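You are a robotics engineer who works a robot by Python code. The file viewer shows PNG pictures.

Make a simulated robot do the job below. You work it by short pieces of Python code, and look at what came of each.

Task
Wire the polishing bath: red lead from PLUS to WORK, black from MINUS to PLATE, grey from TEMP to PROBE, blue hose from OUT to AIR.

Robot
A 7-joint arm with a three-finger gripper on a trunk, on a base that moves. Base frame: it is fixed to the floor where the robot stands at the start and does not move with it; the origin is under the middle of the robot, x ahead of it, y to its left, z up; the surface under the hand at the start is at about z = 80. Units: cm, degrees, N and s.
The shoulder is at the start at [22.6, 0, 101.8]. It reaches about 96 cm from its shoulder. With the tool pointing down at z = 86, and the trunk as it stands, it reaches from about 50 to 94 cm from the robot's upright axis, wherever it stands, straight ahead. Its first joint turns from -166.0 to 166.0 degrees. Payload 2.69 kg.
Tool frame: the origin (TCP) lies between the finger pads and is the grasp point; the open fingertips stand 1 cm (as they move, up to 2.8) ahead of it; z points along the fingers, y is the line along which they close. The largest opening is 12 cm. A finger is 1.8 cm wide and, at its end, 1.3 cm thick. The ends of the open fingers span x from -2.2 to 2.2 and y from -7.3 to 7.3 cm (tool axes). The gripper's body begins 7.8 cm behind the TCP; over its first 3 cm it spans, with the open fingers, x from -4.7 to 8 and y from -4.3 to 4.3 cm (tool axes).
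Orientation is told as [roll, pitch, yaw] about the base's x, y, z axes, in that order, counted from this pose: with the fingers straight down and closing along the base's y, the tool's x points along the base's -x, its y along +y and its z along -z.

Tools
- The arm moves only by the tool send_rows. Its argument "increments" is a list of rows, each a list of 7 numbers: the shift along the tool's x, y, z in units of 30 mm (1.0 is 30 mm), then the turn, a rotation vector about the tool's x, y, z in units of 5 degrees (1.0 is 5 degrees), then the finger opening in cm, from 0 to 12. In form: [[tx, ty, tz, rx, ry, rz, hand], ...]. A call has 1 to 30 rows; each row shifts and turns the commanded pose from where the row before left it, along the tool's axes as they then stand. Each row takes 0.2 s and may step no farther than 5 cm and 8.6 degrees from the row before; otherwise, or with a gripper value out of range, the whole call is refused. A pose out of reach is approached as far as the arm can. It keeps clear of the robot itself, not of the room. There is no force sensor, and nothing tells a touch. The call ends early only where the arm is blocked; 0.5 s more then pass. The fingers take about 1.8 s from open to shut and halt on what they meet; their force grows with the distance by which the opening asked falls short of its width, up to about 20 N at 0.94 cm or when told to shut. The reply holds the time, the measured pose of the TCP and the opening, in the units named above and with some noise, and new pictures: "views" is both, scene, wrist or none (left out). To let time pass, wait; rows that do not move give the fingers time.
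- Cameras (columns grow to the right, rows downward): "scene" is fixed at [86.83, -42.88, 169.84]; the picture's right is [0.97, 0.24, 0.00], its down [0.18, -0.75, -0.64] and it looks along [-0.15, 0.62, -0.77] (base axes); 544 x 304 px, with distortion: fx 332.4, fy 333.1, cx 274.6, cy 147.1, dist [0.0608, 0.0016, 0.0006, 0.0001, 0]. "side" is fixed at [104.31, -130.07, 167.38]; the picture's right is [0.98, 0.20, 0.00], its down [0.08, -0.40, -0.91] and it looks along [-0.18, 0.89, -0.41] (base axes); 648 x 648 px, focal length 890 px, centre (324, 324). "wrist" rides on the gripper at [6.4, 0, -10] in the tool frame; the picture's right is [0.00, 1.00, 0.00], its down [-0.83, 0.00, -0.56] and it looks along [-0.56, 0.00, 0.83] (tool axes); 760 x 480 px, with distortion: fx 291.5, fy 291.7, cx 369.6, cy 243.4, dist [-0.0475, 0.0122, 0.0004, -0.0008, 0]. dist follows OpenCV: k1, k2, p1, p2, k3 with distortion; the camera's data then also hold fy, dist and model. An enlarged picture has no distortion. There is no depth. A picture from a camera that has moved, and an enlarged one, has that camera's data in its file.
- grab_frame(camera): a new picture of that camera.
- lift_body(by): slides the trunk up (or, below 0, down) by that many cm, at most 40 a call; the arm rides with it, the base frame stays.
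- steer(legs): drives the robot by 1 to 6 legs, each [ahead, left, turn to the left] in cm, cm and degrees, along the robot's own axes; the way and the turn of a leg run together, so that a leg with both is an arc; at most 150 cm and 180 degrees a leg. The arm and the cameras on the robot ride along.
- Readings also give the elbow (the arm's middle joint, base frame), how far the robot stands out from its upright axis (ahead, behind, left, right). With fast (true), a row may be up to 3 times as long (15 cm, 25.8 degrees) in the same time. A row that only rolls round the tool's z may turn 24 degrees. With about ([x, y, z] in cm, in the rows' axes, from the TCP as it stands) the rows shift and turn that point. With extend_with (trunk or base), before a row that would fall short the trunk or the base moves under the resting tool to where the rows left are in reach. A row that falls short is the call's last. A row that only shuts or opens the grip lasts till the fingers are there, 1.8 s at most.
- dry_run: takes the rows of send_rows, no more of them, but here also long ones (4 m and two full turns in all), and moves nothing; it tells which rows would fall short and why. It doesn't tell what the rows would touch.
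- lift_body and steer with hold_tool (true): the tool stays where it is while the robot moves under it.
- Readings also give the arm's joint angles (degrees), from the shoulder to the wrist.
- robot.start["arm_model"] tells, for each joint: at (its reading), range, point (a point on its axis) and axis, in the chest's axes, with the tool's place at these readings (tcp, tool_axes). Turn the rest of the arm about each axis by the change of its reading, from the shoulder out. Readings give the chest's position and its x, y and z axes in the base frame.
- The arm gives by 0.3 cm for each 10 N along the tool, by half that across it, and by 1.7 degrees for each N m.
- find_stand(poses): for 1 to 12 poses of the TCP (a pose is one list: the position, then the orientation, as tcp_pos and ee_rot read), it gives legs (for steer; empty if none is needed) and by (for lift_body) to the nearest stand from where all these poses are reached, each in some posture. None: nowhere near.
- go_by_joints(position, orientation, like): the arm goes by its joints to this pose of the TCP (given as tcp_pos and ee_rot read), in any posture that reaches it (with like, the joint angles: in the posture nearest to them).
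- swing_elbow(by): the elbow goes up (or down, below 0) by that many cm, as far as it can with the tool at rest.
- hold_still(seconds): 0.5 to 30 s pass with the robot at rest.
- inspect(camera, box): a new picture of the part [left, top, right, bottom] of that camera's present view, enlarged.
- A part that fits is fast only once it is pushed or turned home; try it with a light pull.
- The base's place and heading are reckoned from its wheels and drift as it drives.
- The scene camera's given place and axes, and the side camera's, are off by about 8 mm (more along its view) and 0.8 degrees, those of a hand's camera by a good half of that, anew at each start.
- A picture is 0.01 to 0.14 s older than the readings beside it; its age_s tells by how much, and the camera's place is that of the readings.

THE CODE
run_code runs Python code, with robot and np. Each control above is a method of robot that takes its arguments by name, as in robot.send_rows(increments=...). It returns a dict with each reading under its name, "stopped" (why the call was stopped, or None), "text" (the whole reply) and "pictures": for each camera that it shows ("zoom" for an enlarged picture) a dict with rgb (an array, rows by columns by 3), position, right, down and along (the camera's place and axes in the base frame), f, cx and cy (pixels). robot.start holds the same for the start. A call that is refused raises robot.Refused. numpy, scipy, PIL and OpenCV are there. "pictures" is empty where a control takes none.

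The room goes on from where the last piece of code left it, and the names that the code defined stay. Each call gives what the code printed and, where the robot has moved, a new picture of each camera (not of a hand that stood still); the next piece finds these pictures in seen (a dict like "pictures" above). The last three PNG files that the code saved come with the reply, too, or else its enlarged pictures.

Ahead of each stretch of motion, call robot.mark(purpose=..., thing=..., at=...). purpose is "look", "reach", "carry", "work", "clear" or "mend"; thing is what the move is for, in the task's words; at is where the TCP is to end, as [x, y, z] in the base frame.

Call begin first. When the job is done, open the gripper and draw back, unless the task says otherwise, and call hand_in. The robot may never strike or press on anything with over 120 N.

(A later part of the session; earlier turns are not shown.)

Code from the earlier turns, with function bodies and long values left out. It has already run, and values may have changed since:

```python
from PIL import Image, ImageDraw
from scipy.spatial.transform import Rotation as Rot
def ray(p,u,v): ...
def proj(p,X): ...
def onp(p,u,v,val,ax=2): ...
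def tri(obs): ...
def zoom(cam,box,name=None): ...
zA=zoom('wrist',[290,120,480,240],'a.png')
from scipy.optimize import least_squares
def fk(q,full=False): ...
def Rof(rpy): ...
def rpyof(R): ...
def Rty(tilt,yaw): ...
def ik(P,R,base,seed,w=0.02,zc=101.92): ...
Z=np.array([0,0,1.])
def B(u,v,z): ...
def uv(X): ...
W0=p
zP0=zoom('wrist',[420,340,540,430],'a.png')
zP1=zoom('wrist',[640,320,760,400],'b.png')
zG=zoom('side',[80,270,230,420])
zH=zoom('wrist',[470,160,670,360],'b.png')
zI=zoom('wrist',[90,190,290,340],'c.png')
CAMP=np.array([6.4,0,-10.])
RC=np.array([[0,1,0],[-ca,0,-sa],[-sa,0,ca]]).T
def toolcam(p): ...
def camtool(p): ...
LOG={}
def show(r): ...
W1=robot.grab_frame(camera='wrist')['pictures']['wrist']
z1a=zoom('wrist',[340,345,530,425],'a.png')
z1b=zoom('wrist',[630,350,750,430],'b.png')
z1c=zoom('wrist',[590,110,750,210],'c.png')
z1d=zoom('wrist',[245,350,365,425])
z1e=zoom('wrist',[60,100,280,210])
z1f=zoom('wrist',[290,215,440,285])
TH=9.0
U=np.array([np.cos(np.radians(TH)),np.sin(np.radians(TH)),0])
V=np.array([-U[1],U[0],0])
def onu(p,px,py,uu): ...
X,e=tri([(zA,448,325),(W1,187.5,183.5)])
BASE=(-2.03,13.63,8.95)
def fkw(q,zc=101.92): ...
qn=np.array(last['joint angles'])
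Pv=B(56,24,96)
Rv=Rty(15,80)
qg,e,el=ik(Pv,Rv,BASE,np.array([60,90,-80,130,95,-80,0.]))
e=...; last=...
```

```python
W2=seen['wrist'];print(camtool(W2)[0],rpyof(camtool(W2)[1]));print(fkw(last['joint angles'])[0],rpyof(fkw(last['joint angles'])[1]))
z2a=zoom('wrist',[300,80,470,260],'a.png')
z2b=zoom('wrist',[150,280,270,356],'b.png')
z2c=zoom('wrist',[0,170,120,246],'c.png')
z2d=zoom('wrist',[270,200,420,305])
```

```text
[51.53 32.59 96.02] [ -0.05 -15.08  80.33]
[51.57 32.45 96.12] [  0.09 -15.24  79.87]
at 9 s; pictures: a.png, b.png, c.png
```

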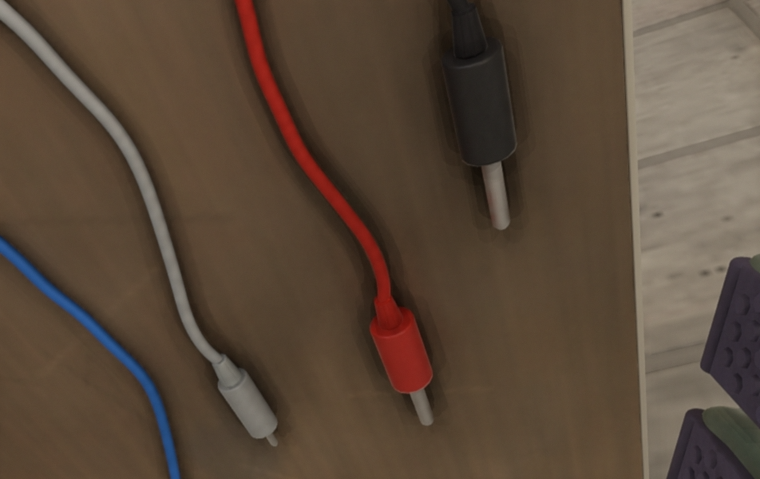

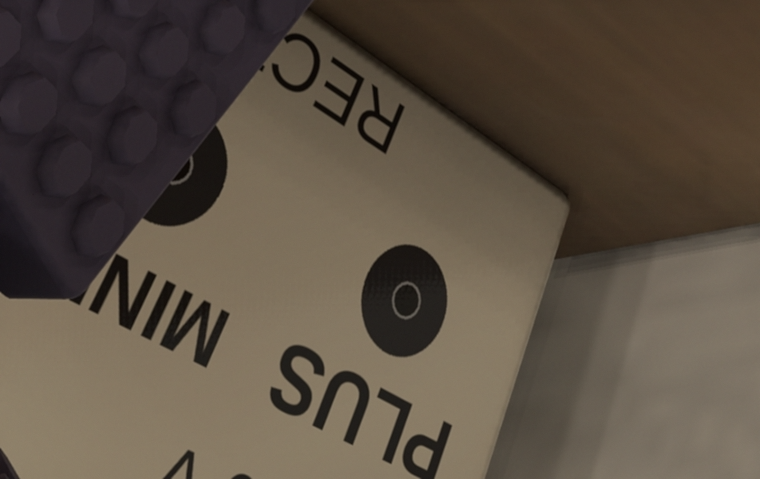

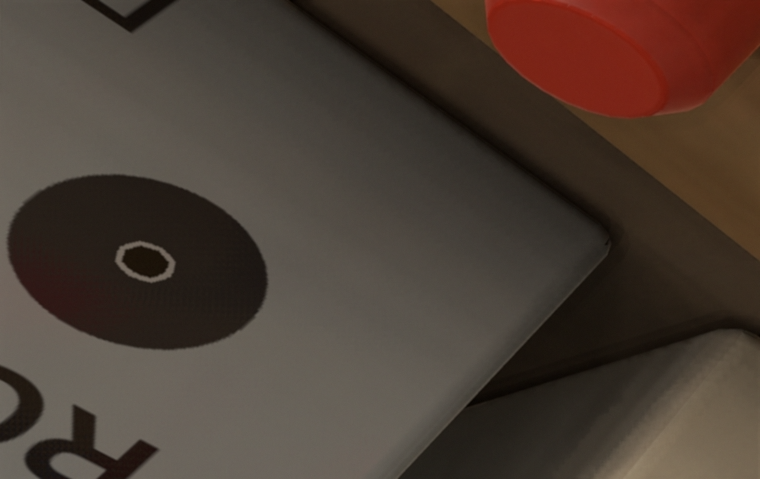

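```python
VIEWS={};OBS=[]
def addview(name,poses,sp=0.1,sr=0.13):
    P=np.mean([p for p,_ in poses],0);R=Rot.from_matrix([r for _,r in poses]).mean().as_matrix();n=len(poses)
    VIEWS[name]=dict(P=P,R=R,sp=sp/np.sqrt(n),sr=sr/np.sqrt(n))
def rd(r): return np.array(r['tcp_pos']),Rof(r['ee_rot'])
def ncam(p,u,v):
    o,d=ray(p,u,v);Rw=np.array([p['right'],p['down'],p['along']]);c=np.linalg.solve(Rw.T,d);return c[:2]/c[2]
def obs(view,name,p,u,v,s=1.5): OBS.append((view,name,ncam(p,u,v),np.hypot(s/p['f'],0.0006)))
addview('v0',[rd(robot.start),camtool(W0)],sp=0.5,sr=0.4)
addview('v1',[(np.array([50.87,9.21,99.94]),Rof([0,0.1,9.1])),camtool(W1)])
addview('v2',[rd(last),camtool(W2),(Pv,Rv)])
obs('v0','PROBE',zP1,319,240);obs('v0','OUT',zP0,362,224);obs('v0','bN',zA,70,164,2);obs('v0','rN',zA,448,325,2);obs('v0','bNr',zA,359,123,2);obs('v0','rNr',zA,722,284,2)
for n,px in [('AIR',(135,227.5)),('PLATE',(306.5,227)),('WORK',(477,227)),('PROBE',(647,227))]: obs('v1',n,z1a,*px)
obs('v1','PLUS',z1b,170,173);obs('v1','OUT',z1d,335.5,208.5);obs('v1','bN',z1e,51,139,2);obs('v1','rN',z1e,447,340,2);obs('v1','bNr',z1e,318,146,2);obs('v1','rNr',z1e,682,338,2)
obs('v1','rF',z1c,664,358,3);obs('v1','bF',z1c,414,149,3);obs('v1','rFr',z1c,357,359,3);obs('v1','bFr',z1c,82,144,3)
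obs('v2','PLUS',z2b,406,300);obs('v2','PROBE',z2c,146,261.5);obs('v2','rF',z2a,427,422,2.5);obs('v2','bF',z2a,502,226,2.5);obs('v2','rFr',z2a,384,300,3);obs('v2','bFr',z2a,462,10,4)
obs('v2','MINUS',z2b,176,165,3)
HE=np.zeros(6);PTS={}
SOCK=['OUT','AIR','PLATE','WORK','PROBE','TEMP','MINUS','PLUS']
EXTRA=[]
def campose(P,R,he):
    return P+R@(CAMP+he[:3]), R@Rot.from_rotvec(np.radians(he[3:])).as_matrix()@RC
def BA(verbose=True):
    global HE,PTS,COV
    vn=list(VIEWS);pn=sorted({o[1] for o in OBS})
    x0=[HE,np.zeros(6*len(vn))]
    for n in pn:
        if n not in PTS:
            o=[o for o in OBS if o[1]==n][0];c,Rc=campose(VIEWS[o[0]]['P'],VIEWS[o[0]]['R'],HE);d=Rc@np.r_[o[2],1]
            PTS[n]=c+d*((87.2-c@U)/(d@U) if n.split('_')[0] in SOCK else (81-c[2])/d[2])
        x0.append(PTS[n])
    x0=np.concatenate(x0);nv=len(vn)
    def unpack(x):
        he=x[:6];dv=x[6:6+6*nv].reshape(-1,6);pt=dict(zip(pn,x[6+6*nv:].reshape(-1,3)))
        vs={n:(VIEWS[n]['P']+dv[i,:3],Rot.from_rotvec(np.radians(dv[i,3:])).as_matrix()@VIEWS[n]['R']) for i,n in enumerate(vn)}
        return he,dv,pt,vs
    def f(x):
        he,dv,pt,vs=unpack(x);res=[]
        cams={n:campose(*vs[n],he) for n in vn}
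        for v,n,xy,s in OBS:
            c,Rc=cams[v];d=Rc.T@(pt[n]-c);res+=list((d[:2]/d[2]-xy)/s)
        res+=list(he[:3]/0.3)+list(he[3:]/0.35)
        for i,n in enumerate(vn): res+=list(dv[i,:3]/VIEWS[n]['sp'])+list(dv[i,3:]/VIEWS[n]['sr'])
        for grp in (['AIR','PLATE','WORK','PROBE'],['TEMP','MINUS','PLUS']):
            g=[k for k in grp if k in pt]
            for k in g[1:]: res+=[(pt[k][2]-pt[g[0]][2])/0.02,((pt[k]-pt[g[0]])@U)/0.1]
        for grp in (['bN','rN','bF','rF','bNr','rNr','rFr','bFr'],):
            g=[k for k in grp if k in pt];m=np.mean([pt[k][2] for k in g])
            res+=[(pt[k][2]-m)/0.07 for k in g]
        for e in EXTRA: res+=list(e(he,pt,vs))
        return np.array(res)
    s=least_squares(f,x0,loss='soft_l1',f_scale=2.0)
    he,dv,pt,vs=unpack(s.x);HE=he;PTS.update(pt)
    for n in vn: VIEWS[n]['Pf'],VIEWS[n]['Rf']=vs[n]
    COV=np.linalg.pinv(s.jac.T@s.jac);sd=np.sqrt(np.diag(COV))
    print('cost',round(2*s.cost,1),'n',len(s.fun)-len(s.x),'HE',he,'sd',sd[:6])
    for i,o in enumerate(OBS):
        if np.abs(s.fun[2*i:2*i+2]).max()>2.5: print('  outlier',o[0],o[1],s.fun[2*i:2*i+2])
    if verbose:
        for i,n in enumerate(pn):
            if verbose is True or n in verbose: print(n.ljust(6),uv(pt[n]),sd[6+6*nv+3*i:9+6*nv+3*i])
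        for i,n in enumerate(vn):
            if verbose is True or n in verbose: print(n,dv[i])
BA()
```

```text
cost 6.3 n 25 HE [-0.28  0.2   0.   -0.41  0.09  0.04] sd [0.15 0.21 0.3  0.14 0.18 0.29]
AIR    [87.33  2.33 85.44] [0.66 0.28 0.44]
MINUS  [87.33 39.56 85.63] [0.83 0.82 0.57]
OUT    [87.21 -9.28 85.42] [0.68 0.33 0.45]
PLATE  [87.32  8.93 85.44] [0.65 0.29 0.44]
PLUS   [87.35 46.41 85.63] [0.8  1.   0.57]
PROBE  [87.36 22.08 85.44] [0.63 0.38 0.43]
WORK   [87.35 15.51 85.44] [0.64 0.33 0.44]
bF     [52.34 32.35 81.17] [0.18 0.37 0.5 ]
bFr    [52.24 24.97 81.17] [0.18 0.27 0.5 ]
bN     [ 51.15 -26.72  81.17] [0.34 0.49 0.5 ]
bNr    [ 51.3  -19.34  81.14] [0.3 0.4 0.5]
rF     [57.2  41.45 81.16] [0.24 0.55 0.5 ]
rFr    [57.2  34.02 81.16] [0.23 0.43 0.5 ]
rN     [ 57.12 -17.68  81.18] [0.35 0.38 0.5 ]
rNr    [ 57.07 -10.24  81.17] [0.32 0.3  0.5 ]
v0 [ 0.12  0.02 -0.07  0.    0.02  0.02]
v1 [ 0.01 -0.    0.01  0.01 -0.02 -0.02]
v2 [-0.01  0.   -0.   -0.02  0.01  0.01]
at 9 s; pictures: none, as the robot has not moved
```

```python
from scipy.interpolate import PchipInterpolator
CMD=[Pv.copy(),Rv.copy()];GRIP=12.0
def mkrows(path,grips):
    P,R=CMD;rows=[]
    for (Pn,Rn),g in zip(path,grips):
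        rows.append([*(R.T@(Pn-P)/3),*(Rot.from_matrix(R.T@Rn).as_rotvec(degrees=True)/5),float(g)]);P,R=Pn,Rn
    return [[float(x) for x in r] for r in rows]
def plan(wps,vmax=4.0,wmax=7.5,nmin=2):
    # wps: list of (P,R); smooth path through them, eased at both ends
    Ps=np.array([CMD[0]]+[w[0] for w in wps]);E=np.array([rpyof(CMD[1])]+[rpyof(w[1]) for w in wps]);E[:,2]=np.degrees(np.unwrap(np.radians(E[:,2])))
    Pb=np.array([uv(p) for p in Ps])
    seg=np.maximum(np.linalg.norm(np.diff(Ps,axis=0),axis=1)/vmax,np.linalg.norm(np.diff(E,axis=0),axis=1)/wmax)+1e-3
    s=np.r_[0,np.cumsum(seg)];f=PchipInterpolator(s,np.c_[Pb,E])
    ss=np.linspace(0,s[-1],400);Y=f(ss)
    dl=np.maximum(np.linalg.norm(np.diff(Y[:,:3],axis=0),axis=1)/vmax,np.linalg.norm(np.diff(Y[:,3:],axis=0),axis=1)/wmax)+1e-9;L=np.r_[0,np.cumsum(dl)]
    n=max(nmin,int(np.ceil(L[-1]+1.6)));w=np.ones(n)
    if n>=5: w[0]=.45;w[1]=.85;w[-2]=.75;w[-1]=.35
    elif n>=3: w[0]=.7;w[-1]=.5
    t=np.cumsum(w)/w.sum()*L[-1]
    return [(B(*y[:3]),Rof(y[3:])) for y in f(np.interp(t,L,ss))]
def go(wps,grip=None,vmax=4.0,wmax=7.5,nmin=2,dry=False,views='none',tail=None):
    global GRIP,last
    path=plan(wps,vmax,wmax,nmin);g=GRIP if grip is None else grip
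    gs=g(len(path)) if callable(g) else [g]*len(path)
    if tail: path=path+[path[-1]]*len(tail);gs=list(gs)+list(tail)
    rows=mkrows(path,gs)
    if dry: r=robot.dry_run(increments=rows);print(len(rows),r['text']);return r
    assert len(rows)<=30,len(rows)
    r=robot.send_rows(increments=rows,views=views);last=r;GRIP=gs[-1]
    if r['stopped'] is None: CMD[0],CMD[1]=path[-1][0].copy(),path[-1][1].copy()
    else: print('STOPPED',r['text'])
    print('rows',len(rows),'t',r['time'],'uvz',uv(np.array(r['tcp_pos'])),'err',uv(np.array(r['tcp_pos'])-path[-1][0]),'rot',r['ee_rot'],'grip',r['grip_width'],'q',r['joint angles'],'chest',r['chest position'][2])
    return r
def snap(name):
    p=robot.grab_frame(camera='wrist')['pictures']['wrist'];LOG[name]=dict(pic=p,r=last,cmd=(CMD[0].copy(),CMD[1].copy()))
    addview(name,[rd(last),camtool(p)]);return p
TILT=15.0;TIP=2.8
def grasp_pose(front,yaw,zt,lead=2.4,c=0.1,t=TILT):
    # front: centre of the plug body's front face; zt: table height
    d=np.array([np.cos(np.radians(yaw)),np.sin(np.radians(yaw)),0]);R=Rty(t,yaw)
    tipc=np.array([front[0],front[1],zt+c+2.2*np.sin(np.radians(t))])-lead*d
    return tipc-TIP*R[:,2],R
Pg,Rg=grasp_pose(B(57.2,38.55,81.15),99,80.15)
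Ppre=Pg-4.0*Rg[:,2]
print(uv(Pg),uv(Ppre))
robot.mark(purpose='reach',thing='red lead',at=Pg.round(1).tolist())
go([(Ppre,Rg)],grip=4.6,vmax=2.6,dry=True)
go([(Ppre,Rg)],grip=4.6,vmax=2.6)
W3=snap('v3')
```

```text
[57.2  35.43 83.52] [57.2  34.39 87.39]
7 every row is in reach
rows 7 t 10.6 uvz [57.13 34.46 87.32] err [-0.07  0.07 -0.07] rot [0.3, -14.7, 98.9] grip 4.6 q [40.0, 91.7, -76.8, 127.1, 100.0, -84.7, -1.7] chest 101.77
at 11 s; pictures: scene, wrist, side
```

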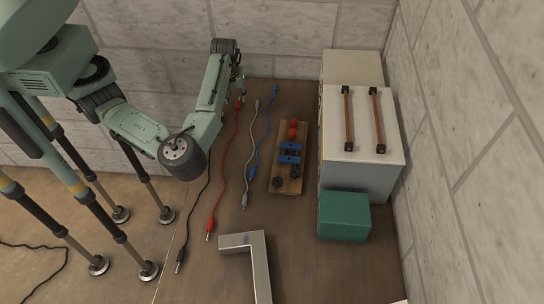

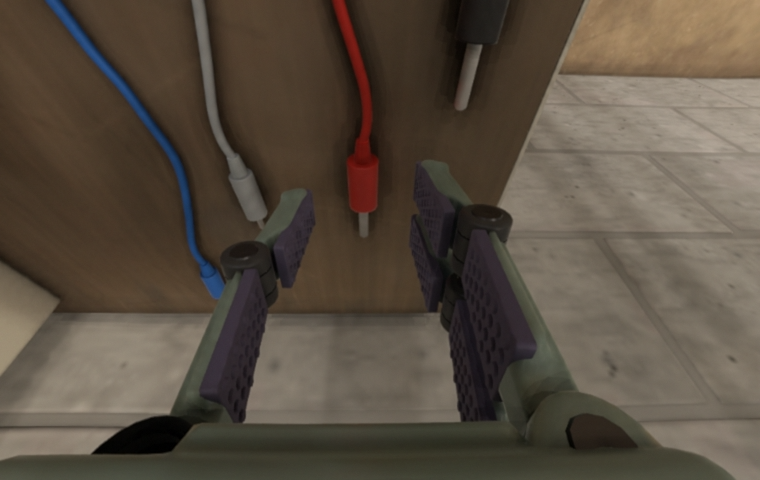

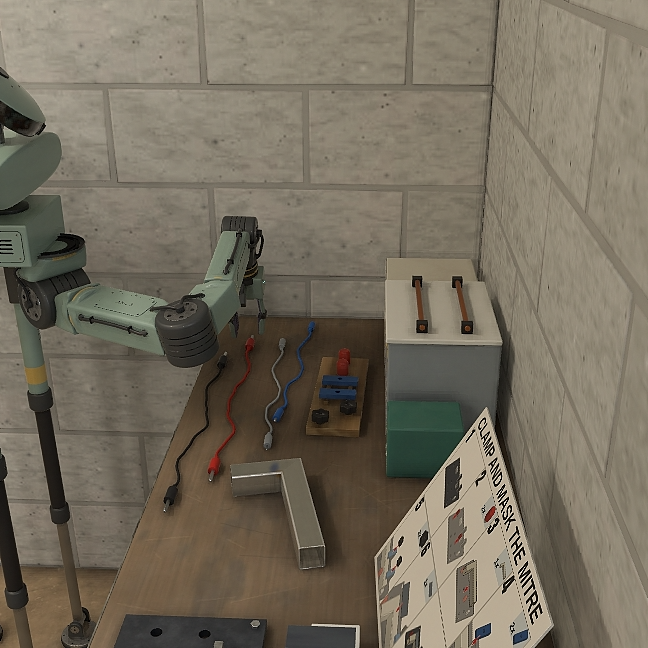

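```python
z3a=zoom('wrist',[265,130,465,256],'a.png')
z3b=zoom('wrist',[400,0,590,120],'b.png')
z3c=zoom('wrist',[150,140,400,310],'c.png')
```

```text
at 11 s; pictures: a.png, b.png, c.png
```

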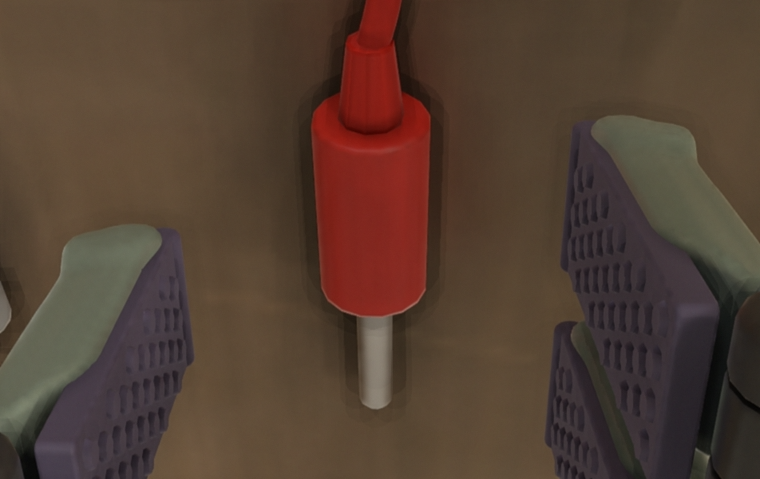

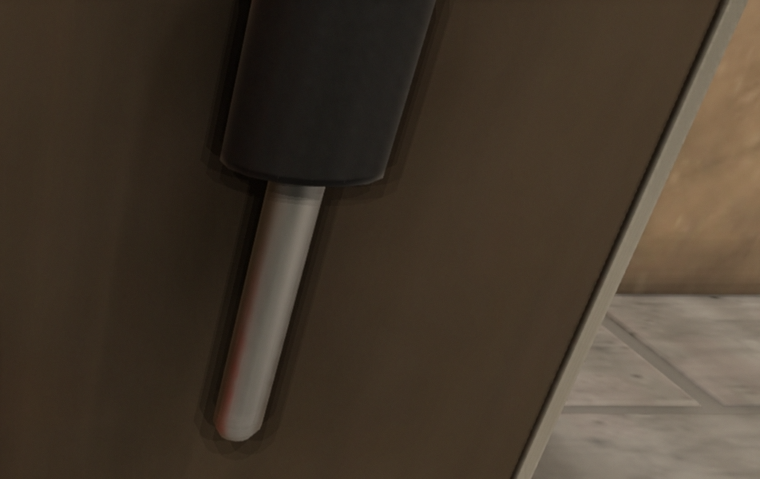

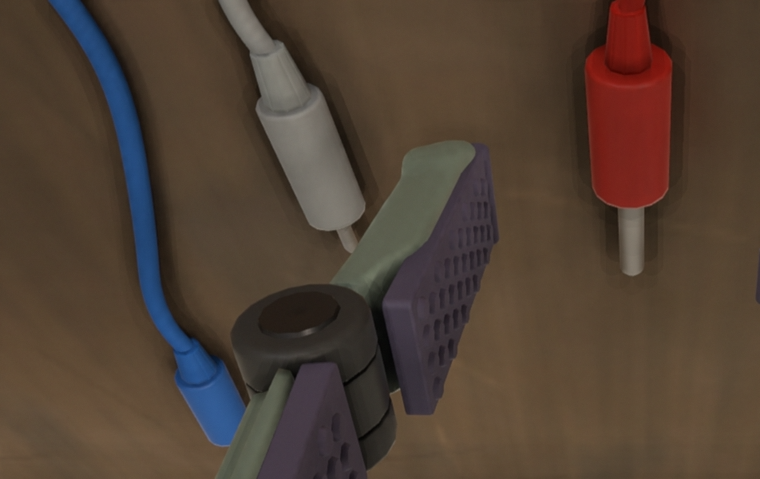

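```python
obs('v3','rF',z3a,375.5,401,4);obs('v3','rFr',z3a,371,42,4);obs('v3','bF',z3b,238,432,5)
PADS=[]
def padobs(p,w,pts): PADS.append((w,[(x,sg,ncam(p,u,v),2.5/p['f']+0.001) for x,sg,u,v in pts]))
padobs(z3a,4.6,[(0.87,-1,178,231),(-0.87,-1,192,364),(2.17,1,574,124),(0.43,1,562,268),(-0.43,1,555,324),(-2.17,1,546,444)])
def padfit(he,k):
    w,pts=PADS[k];c,Rc=campose(np.zeros(3),np.eye(3),he)
    # linear in (half width, z): each corner on its ray
    A=[];b=[]
    for x,sg,xy,s in pts:
        for j in (0,1):
            n=(Rc[:,j]-xy[j]*Rc[:,2])/13/s
            A.append([n[1]*sg,n[2]]);b.append(n@c-n[0]*x)
    A.append([1/0.08,0]);b.append(w/2/0.08)
    A=np.array(A);b=np.array(b);sol=np.linalg.lstsq(A,b,rcond=None)[0];return sol,A@sol-b
EXTRA[:]=[lambda he,pt,vs:np.concatenate([padfit(he,k)[1] for k in range(len(PADS))])]
BA()
print(padfit(HE,0))
def fixed(p,view):
    q=dict(p);c,Rc=campose(VIEWS[view]['Pf'],VIEWS[view]['Rf'],HE);q['position']=c;q['right'],q['down'],q['along']=Rc.T;return q
def intool(p):
    q=dict(p);c,Rc=campose(np.zeros(3),np.eye(3),HE);q['position']=c;q['right'],q['down'],q['along']=Rc.T;return q
zc=PTS['rF'][2]
for n,px in dict(rearL=(312,122),rearR=(431,120),frontL=(321,286),frontR=(427,284),pinL=(358,340),pinR=(392,340)).items(): print(n,uv(onp(fixed(z3a,'v3'),*px,zc)))
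print('front top',uv(onp(fixed(z3a,'v3'),374,316,zc+1.0)),'rear top',uv(onp(fixed(z3a,'v3'),371,152,zc+1.0)))
```

```text
cost 10.6 n 44 HE [-0.3   0.23  0.04 -0.39  0.11  0.08] sd [0.08 0.04 0.28 0.12 0.16 0.2 ]
AIR    [87.34  2.33 85.39] [0.33 0.17 0.39]
MINUS  [87.42 39.61 85.54] [0.66 0.7  0.53]
OUT    [87.2  -9.28 85.38] [0.34 0.16 0.39]
PLATE  [87.33  8.93 85.39] [0.33 0.19 0.39]
PLUS   [87.44 46.47 85.54] [0.63 0.87 0.53]
PROBE  [87.37 22.08 85.39] [0.31 0.25 0.38]
WORK   [87.36 15.51 85.39] [0.32 0.23 0.39]
bF     [52.36 32.33 81.14] [0.08 0.16 0.36]
bFr    [52.25 24.98 81.14] [0.08 0.15 0.37]
bN     [ 51.13 -26.7   81.14] [0.19 0.21 0.37]
bNr    [ 51.3  -19.32  81.12] [0.17 0.17 0.37]
rF     [57.23 41.44 81.13] [0.09 0.27 0.37]
rFr    [57.22 34.03 81.13] [0.07 0.2  0.37]
rN     [ 57.11 -17.66  81.15] [0.18 0.15 0.37]
rNr    [ 57.06 -10.22  81.14] [0.16 0.12 0.37]
v0 [ 0.1   0.02 -0.06  0.    0.02  0.02]
v1 [ 0.01 -0.01  0.01  0.01 -0.02 -0.02]
v2 [ 0.01 -0.   -0.01 -0.02  0.    0.01]
v3 [-0.02  0.01  0.01  0.    0.01 -0.  ]
(array([2.29, 2.08]), array([-0.22,  0.59,  0.22, -0.91,  0.1 , -0.28, -0.13, -0.67,  0.26,  1.37, -0.14, -0.11, -0.16]))
rearL [58.12 35.32 81.13]
rearR [56.34 35.3  81.13]
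frontL [58.15 38.54 81.13]
frontR [56.33 38.51 81.13]
pinL [57.54 39.82 81.13]
pinR [56.93 39.83 81.13]
front top [57.23 38.33 82.13] rear top [57.23 35.18 82.13]
at 11 s; pictures: none, as the robot has not moved
```

```python
for xx in (2.2,2.45):
  print(xx,'finger joint open',onp(intool(zH),597,209,xx,0),'4.6',onp(intool(W3),486,213,xx,0),'base',onp(intool(W3),603,440,xx+0.3,0))
  print('thumb joint open',onp(intool(W2),80,294,xx-1.3,0),'4.6',onp(intool(z3c),297,313,xx-1.3,0))
print('green tip',onp(intool(z3a),625,116,2.17,0),onp(intool(z3a),685,127,2.17,0),onp(intool(z3a),574,124,2.17,0))
print('open tips',onp(intool(zH),250,45,2.17,0),onp(intool(zH),280,40,2.17,0),onp(intool(zI),465,62,.87,0))
print('pad rear end',onp(intool(z3a),682,308,2.17,0),onp(intool(zH),455,197,2.17,0))
```

```text
2.2 finger joint open [ 2.2   7.38 -4.36] 4.6 [ 2.2   3.63 -2.59] base [ 2.5   2.87 -8.59]
thumb joint open [ 0.9  -7.34 -4.51] 4.6 [ 0.9  -3.67 -2.58]
2.45 finger joint open [ 2.45  6.92 -4.72] 4.6 [ 2.45  3.41 -3.06] base [ 2.75  2.69 -8.68]
thumb joint open [ 1.15 -6.98 -4.77] 4.6 [ 1.15 -3.48 -2.94]
green tip [2.17 2.9  2.31] [2.17 3.49 1.92] [2.17 2.28 2.04]
open tips [2.17 5.89 0.36] [2.17 6.48 0.58] [ 0.87 -5.9   0.41]
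pad rear end [ 2.17  2.49 -2.39] [ 2.17  6.12 -4.08]
at 11 s; pictures: none, as the robot has not moved
```

```python
za=zoom('side',[200,270,308,378],'a.png')
zb=zoom('wrist',[380,145,506,265],'b.png')
Image.fromarray(zG['rgb'][420:648,180:460]).resize((840,684),Image.LANCZOS).save('c.png')
```

```text
at 11 s; pictures: a.png, b.png, c.png
```

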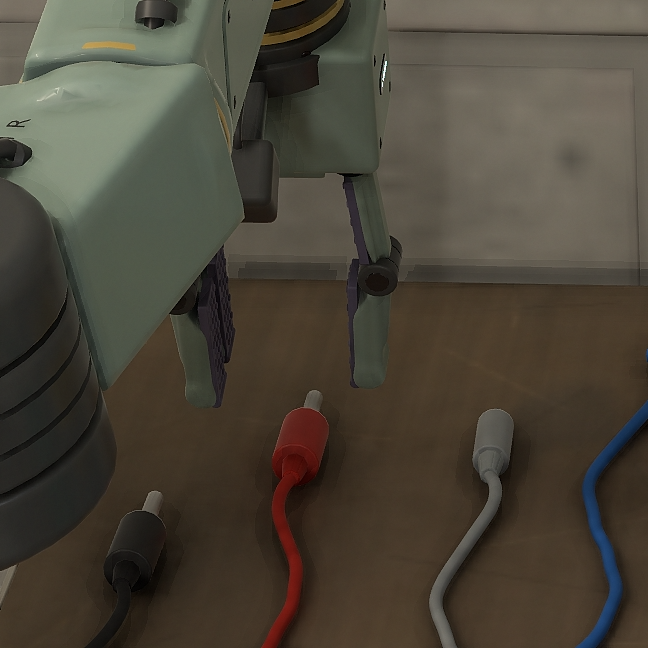

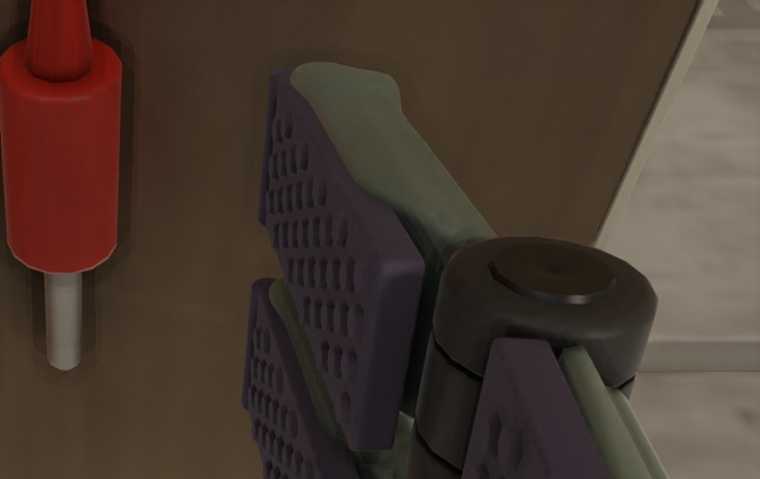

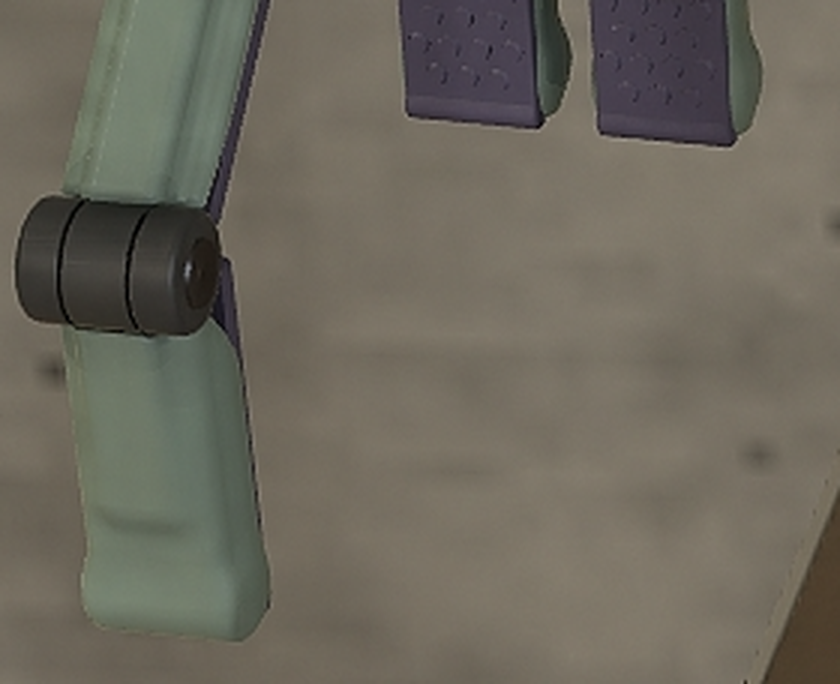

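```python
TIP=2.1;TILT=14.0;ZT=80.23
Pg,Rg=grasp_pose(B(57.23,38.52,81.13),99,ZT,lead=2.45,c=0.04,t=TILT)
print(uv(Pg))
robot.mark(purpose='reach',thing='red lead',at=Pg.round(1).tolist())
go([(Pg,Rg)],grip=3.4,vmax=1.5,tail=[0.0])
W4=snap('v4')
z4=zoom('wrist',[265,130,465,290],'a.png')
za=zoom('side',[200,290,308,398],'b.png')
```

```text
[57.23 35.56 82.84]
rows 6 t 12.6 uvz [57.05 35.65 83.25] err [-0.18  0.09  0.41] rot [0.5, -13.8, 98.8] grip 1.8 q [38.2, 89.3, -82.9, 127.0, 94.5, -82.2, -0.7] chest 102.0
at 13 s; pictures: scene, wrist, side, a.png, b.png
```

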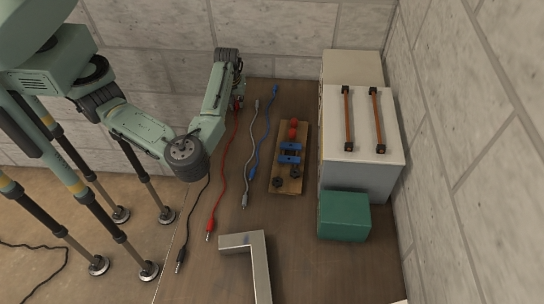

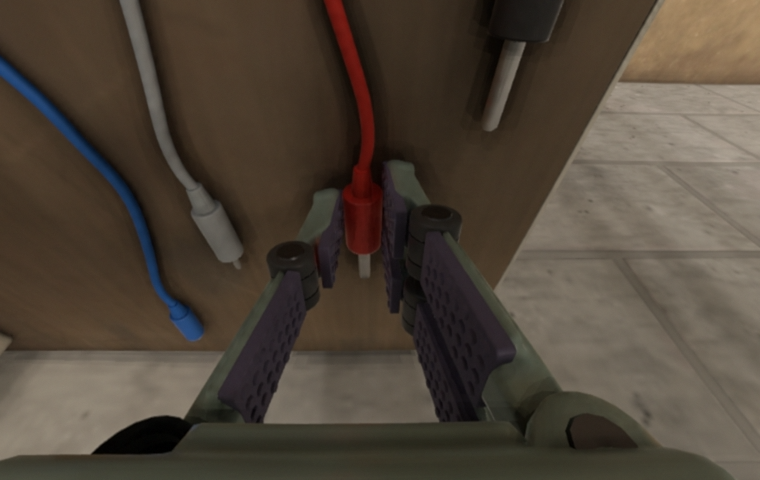

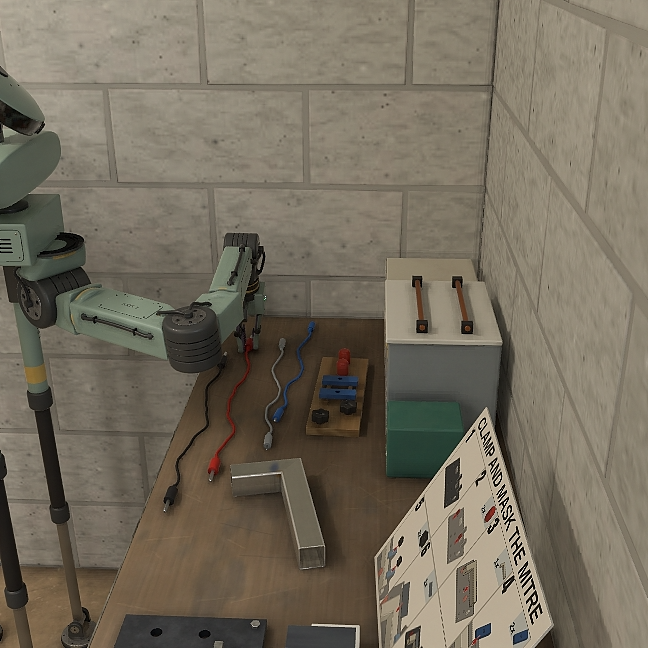

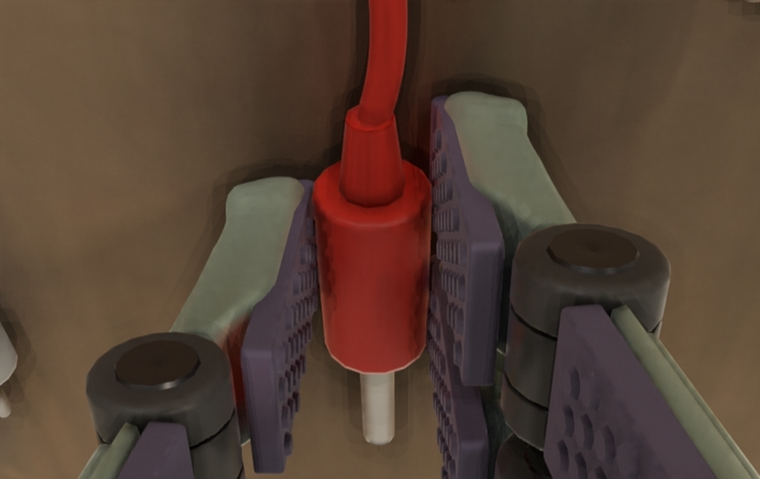

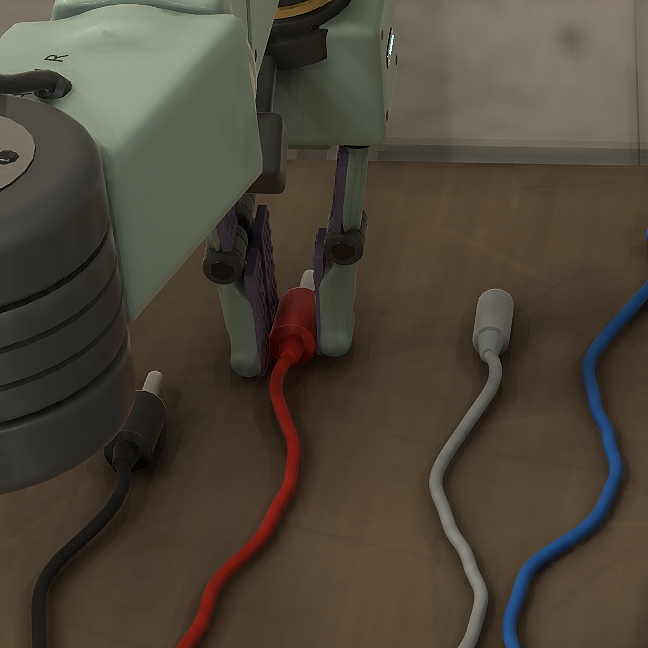

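```python
from scipy.ndimage import map_coordinates, gaussian_filter
z4b=zoom('wrist',[430,10,620,140],'b.png')
z4c=zoom('wrist',[110,170,380,345],'c.png')
def plugpts(p,F,a,dim):
    # contour samples of a plug (front centre F, axis a) seen by camera p: list of (point, outward direction, tag)
    r,L,rp,Lp=dim['r'],dim['L'],dim['rp'],dim['Lp'];c=p['position']
    w=c-F;w=w-a*(w@a);D=np.linalg.norm(w);w/=D;s=np.cross(a,w);out=[]
    for sg in (-1,1):
        n=w*(r/D)+sg*s*np.sqrt(1-(r/D)**2)
        for t in np.linspace(.1,.9,8): out.append((F-a*L*t+r*n,n,'side'))
        n=w*(rp/D)+sg*s*np.sqrt(1-(rp/D)**2)
        for t in np.linspace(dim['vis'],Lp-rp-.05,5): out.append((F+a*t+rp*n,n,'pin'))
    for ph in np.radians(np.linspace(-55,55,9)):
        n=w*np.cos(ph)+s*np.sin(ph);out.append((F+r*n,a+n*.3,'front'))
    for ph in np.radians([-140,-130,-120,-110,110,120,130,140]):
        n=w*np.cos(ph)+s*np.sin(ph);out.append((F-a*L+r*n,n,'rear'))
    C=F+a*(Lp-rp);v=(C-c)/np.linalg.norm(C-c);e=a-v*(a@v);e/=np.linalg.norm(e);e2=np.cross(v,e)
    for ph in np.radians([-40,-20,0,20,40]):
        n=e*np.cos(ph)+e2*np.sin(ph);out.append((C+rp*n,n,'tip'))
    return out
def axis(yaw,pit): return np.array([np.cos(np.radians(pit))*np.cos(np.radians(yaw)),np.cos(np.radians(pit))*np.sin(np.radians(yaw)),np.sin(np.radians(pit))])
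def edges(p,pts,rng):
    G=gaussian_filter(p['rgb'].astype(float),(1,1,0));res=[]
    for X,n,tag in pts:
        a=proj(p,X);nn=proj(p,X+n*0.02)-a;nn/=np.linalg.norm(nn);ts=np.arange(-rng,rng+.1,.25);tt=np.array([-nn[1],nn[0]])
        pr=np.mean([[map_coordinates(G[:,:,k],[a[1]+ts*nn[1]+o*tt[1],a[0]+ts*nn[0]+o*tt[0]],order=1,mode='nearest') for k in range(3)] for o in (-1.5,0,1.5)],0)
        g=np.linalg.norm(np.gradient(pr,axis=1),axis=0)*np.exp(-(ts/rng)**2*.7);i=g.argmax();res.append((a+ts[i]*nn,nn,g[i]))
    return res
def fitplug(p,x0,dim,pri,free=(),name=None,rngs=(10,6,4,3),skip=()):
    # x: front xyz, yaw, pitch; pri(x) gives prior residuals
    x=np.r_[x0,[dim[k] for k in free]];d0=dict(dim)
    def dm(x): d=dict(d0);d.update(zip(free,x[5:]));return d
    def pts(x): return [q for q in plugpts(p,x[:3],axis(*x[3:5]),dm(x)) if q[2] not in skip]
    for rng in rngs:
        E=edges(p,pts(x),rng)
        f=lambda x:np.r_[[(proj(p,X)-e[0])@e[1]/1.2 for (X,_,_),e in zip(pts(x),E)],pri(x)]
        s=least_squares(f,x,loss='cauchy');x=s.x
    if name:
        im=Image.fromarray(p['rgb']);d=ImageDraw.Draw(im)
        for (X,_,_),e in zip(pts(x),E):
            a=proj(p,X);d.ellipse([a[0]-1,a[1]-1,a[0]+1,a[1]+1],fill='cyan')
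        im.save(name)
    return x,dm(x),np.sqrt(np.mean(s.fun[:len(E)]**2))*1.2,np.sqrt(np.diag(np.linalg.pinv(s.jac.T@s.jac)))
BIG=dict(r=.9,L=3.2,rp=.3,Lp=3.0,vis=1.2)
x,d,e,sd=fitplug(fixed(z3a,'v3'),np.r_[B(57.23,38.52,81.13),99,0],BIG,lambda x:[(x[2]-81.13)/.005,x[4]/.02],free=('r','L','rp','Lp'),name='a.png')
print(uv(x[:3]),x[3:],e,sd)
print(last['tcp_pos'],camtool(W4)[0],rpyof(camtool(W4)[1]))
```

```text
[57.25 38.46 81.13] [98.82  0.    0.89  3.17  0.31  3.05] 0.44885096823115644 [0.   0.01 0.   0.11 0.02 0.   0.03 0.01 0.02]
[50.77, 44.14, 83.25] [50.8  44.14 83.2 ] [  0.43 -13.72  99.13]
at 13 s; pictures: b.png, c.png, a.png
```

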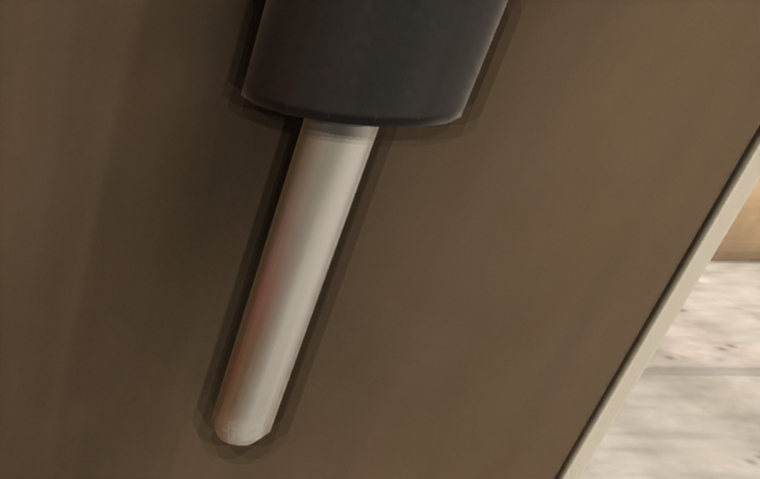

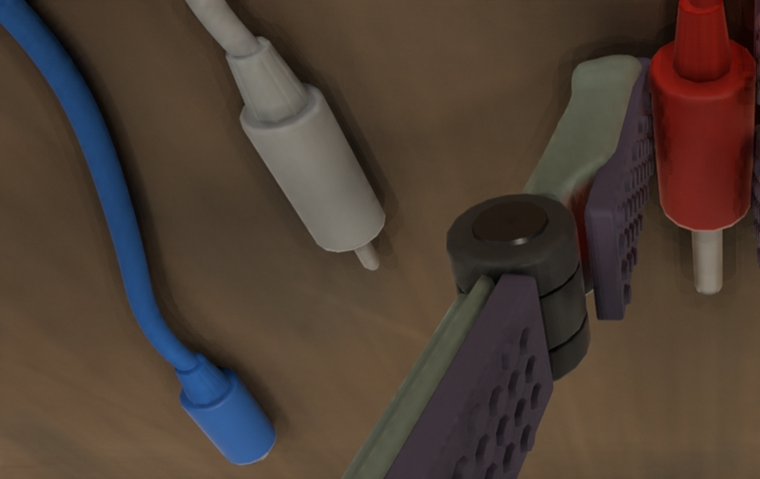

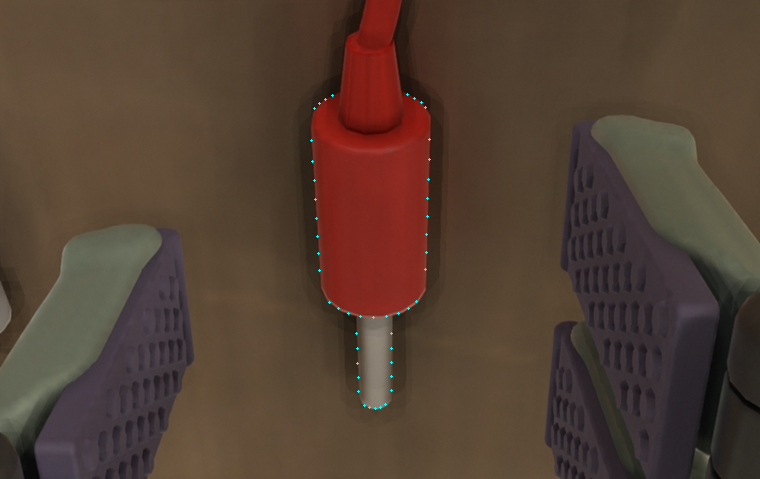

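```python
BIG=d
obs('v4','bF',z4b,241,434,6)
obs('v4','gF',z4c,371,265,3);obs('v3','gF',z3c,351,249,3);obs('v2','gF',z2a,274,443,2)
obs('v4','gFr',z4c,247,50,3);obs('v3','gFr',z3c,265,50,3);obs('v2','gFr',z2a,220,361,2.5)
obs('v4','uFr',z4c,190,365,3);obs('v3','uFr',z3c,185,346,3)
BA(verbose=['bF','rF','gF','gFr','uFr','PLUS','WORK','v3','v4'])
zc=PTS['rF'][2]
x,d,e,sd=fitplug(fixed(z4,'v4'),np.r_[B(57.2,38.46,zc),99,0],BIG,lambda x:[x[4]/3],name='a.png')
print(uv(x[:3]),x[3:],e,sd)
def totool(x,view):
    P,R=VIEWS[view]['Pf'],VIEWS[view]['Rf'];F=R.T@(x[:3]-P);a=R.T@axis(*x[3:5]);return F,a
F,a=totool(x,'v4');print(F,a,np.degrees(np.arctan2(a[2],-a[0])))
```

```text
cost 11.8 n 53 HE [-0.29  0.23  0.03 -0.4   0.1   0.07] sd [0.07 0.04 0.27 0.12 0.15 0.19]
PLUS   [87.4  46.45 85.58] [0.61 0.84 0.52]
WORK   [87.33 15.51 85.42] [0.31 0.22 0.38]
bF     [52.35 32.31 81.18] [0.07 0.13 0.34]
gF     [64.29 40.53 81.16] [0.22 0.64 0.6 ]
gFr    [64.45 34.94 81.12] [0.22 0.36 0.52]
rF     [57.21 41.41 81.17] [0.08 0.24 0.35]
uFr    [70.06 44.39 81.25] [0.44 0.84 0.59]
v3 [-0.04  0.01 -0.    0.    0.01  0.  ]
v4 [ 0.03 -0.    0.01 -0.   -0.   -0.01]
[57.08 38.47 81.17] [99.26  0.09] 0.6015862180538942 [0.01 0.04 0.04 0.11 0.42]
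[-2.26 -0.01  2.68] [-0.97  0.    0.24] 13.672722737230114
at 13 s; pictures: a.png
```

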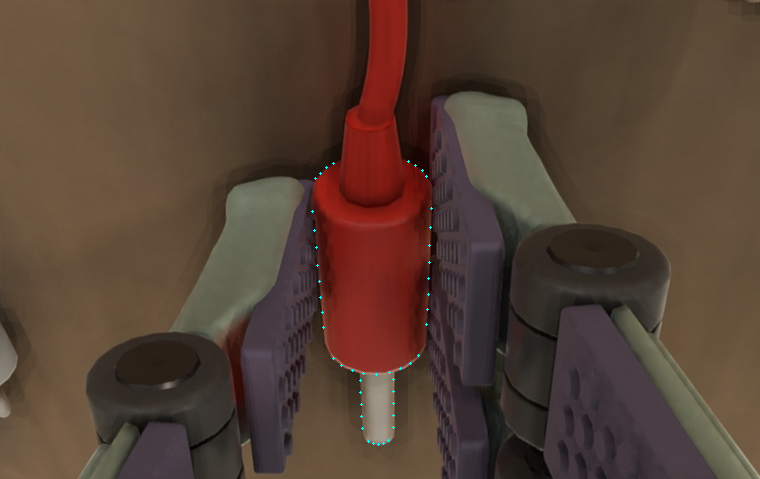

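```python
HELD=dict(F=F,a=a,dim=BIG)
def ins_pose(sock,gap,held=None,yaw=TH,dz=0.0,dv=0.0,dp=0.0):
    # pose with the pin's tip gap cm before the socket's face and the plug's axis along the socket's
    h=held or HELD;a=h['a'];t=np.degrees(np.arctan2(a[2],-a[0]))+dp;R=Rty(t,yaw);aw=R@a
    R=Rot.from_euler('z',yaw-np.degrees(np.arctan2(aw[1],aw[0])),degrees=True).as_matrix()@R
    tip=h['F']+a*h['dim']['Lp']
    return sock-gap*U+dz*Z+dv*V-R@tip,R
Pi,Ri=ins_pose(PTS['PLUS'],2.5);print(uv(Pi),rpyof(Ri))
wps=[(Pg+B(0.3,0.3,4.5),Rty(14,96)),(B(63,41,93),Rty(14,65)),(B(73,46,91),Rty(14,20)),(Pi,Ri)]
robot.mark(purpose='carry',thing='red lead',at=Pi.round(1).tolist())
r=go(wps,vmax=3.2,wmax=7,dry=True)
if 'every row' in r['text']:
    go(wps,vmax=3.2,wmax=7)
    W5=snap('v5');z5=zoom('wrist',[265,150,465,330],'a.png')
```

```text
[79.03 46.46 87.65] [ -0.   -13.67   8.8 ]
17 every row is in reach
rows 17 t 16.4 uvz [79.04 46.45 87.61] err [ 0.01 -0.02 -0.04] rot [-0.4, -14.0, 8.8] grip 1.8 q [5.6, 102.9, -93.2, 76.3, 90.0, -85.6, 71.2] chest 101.7
at 16 s; pictures: scene, wrist, side, a.png
```

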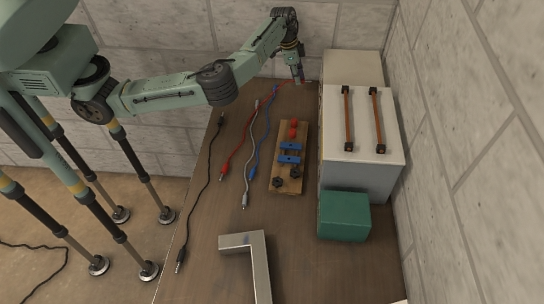

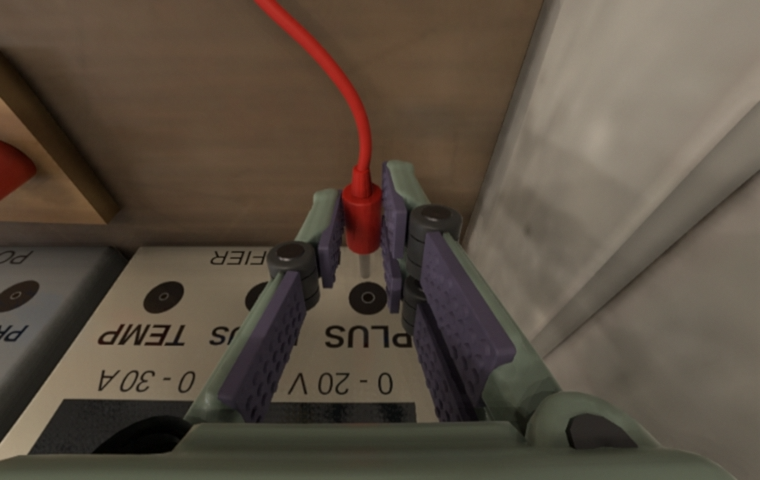

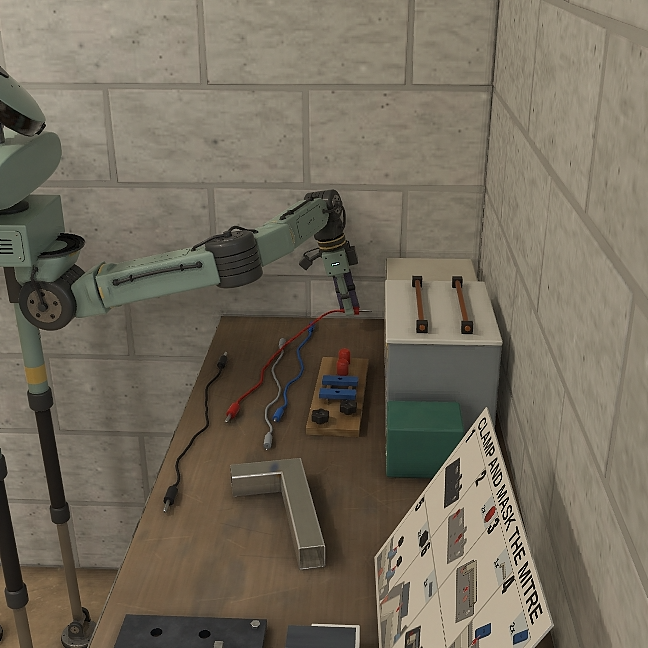

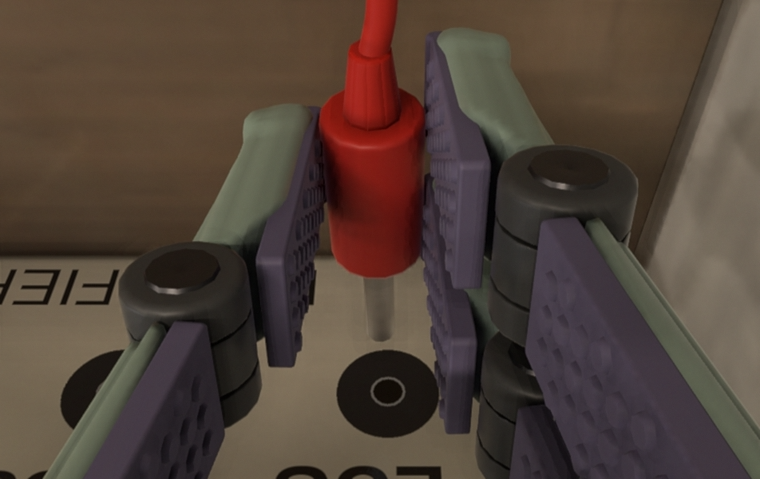

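```python
def circfit(p,C,r,rng=8,ridge=False,name=None,mask=None,fixr=False):
    # circle on the face plane through C (normal U): fit v,z,r
    x=np.array([C@V,C[2],r]);u0=C@U;G=gaussian_filter(p['rgb'].astype(float).mean(2),1.0)
    ph=np.radians(np.arange(0,360,7.5))
    if mask is not None: ph=ph[mask(np.degrees(ph))]
    pts=lambda x:[(B(u0,x[0]+x[2]*np.cos(t),x[1]+x[2]*np.sin(t)),V*np.cos(t)+Z*np.sin(t),'c') for t in ph]
    for k in (rng,max(3,rng/2),3):
        if ridge:
            E=[]
            for X,n,_ in pts(x):
                a=proj(p,X);nn=proj(p,X+n*.02)-a;nn/=np.linalg.norm(nn);ts=np.arange(-k,k+.1,.25)
                g=map_coordinates(G,[a[1]+ts*nn[1],a[0]+ts*nn[0]],order=1,mode='nearest');E.append((a+ts[g.argmax()]*nn,nn))
        else: E=edges(p,pts(x),k)
        s=least_squares(lambda x:np.r_[[(proj(p,X)-e[0])@e[1] for (X,_,_),e in zip(pts(x),E)],(x[2]-r)*(1000 if fixr else 0)],x,loss='cauchy');x=s.x
    return B(u0,x[0],x[1]),x[2],np.median(np.abs(s.fun))
def sockobs(view,name,w,half=40,save=None,guess=None,mask=None):
    C=PTS[name] if guess is None else onu(fixed(w,view),*guess,87.3)
    a=proj(fixed(w,view),C);x0=np.clip(a[0]-63,0,760-127);y0=np.clip(a[1]-40,0,400)
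    z=zoom('wrist',[x0,y0,x0+127,y0+80],save);p=fixed(z,view)
    C1,r1,e1=circfit(p,C,RD_,rng=30,mask=mask);C1,r1,e1=circfit(p,C1,r1,rng=8,mask=mask)
    rr={'TEMP':.24,'PROBE':.24}.get(name,.4);C2,r2,e2=circfit(p,C1,rr,rng=9,ridge=True,mask=mask)
    print(name,'disc',uv(C1),round(r1,3),round(e1,2),'ring',uv(C2),round(r2,3),round(e2,2))
    obs(view,name,z,*proj(p,C1),2);return z,C1,r1
RD_=1.3
BA(verbose=False)
z5a,C,r=sockobs('v5','PLUS',W5,save='a.png',guess=(368,297.5))
z5b,C,r=sockobs('v5','TEMP',W5,save='b.png',guess=(164,297))
z5c=zoom('wrist',[0,255,127,335],'c.png')
for p,v,n in [(z1a,'v1','AIR'),(z1a,'v1','PLATE'),(z1a,'v1','WORK'),(z1a,'v1','PROBE'),(z1d,'v1','OUT'),(z2b,'v2','PLUS'),(z2c,'v2','PROBE')]:
    C,r,e=circfit(fixed(p,v),PTS[n],1.3,rng=12);print(n,uv(C),r,e)
```

```text
cost 11.8 n 53 HE [-0.29  0.23  0.03 -0.4   0.1   0.07] sd [0.07 0.04 0.27 0.12 0.15 0.19]
PLUS disc [87.3  46.64 85.5 ] 1.275 0.25 ring [87.3  46.65 85.48] 0.395 0.24
TEMP disc [87.3  32.87 85.46] 1.286 0.25 ring [87.3  32.85 85.44] 0.257 0.4
AIR [87.32  2.32 85.4 ] 1.2880853781302213 0.025725016001588722
PLATE [87.31  8.9  85.43] 1.289068434339505 0.03302700901918913
WORK [87.33 15.48 85.45] 1.2874222770325054 0.0521075343486648
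PROBE [87.34 22.05 85.48] 1.2823026798245756 0.03614761780791877
OUT [87.17 -9.27 85.42] 1.295832275437845 0.2164341353477583
PLUS [87.4  46.42 85.62] 1.2895504460170863 0.03969029154818604
PROBE [87.34 22.06 85.44] 1.290830538348213 0.1332516625851293
at 16 s; pictures: a.png, b.png, c.png
```

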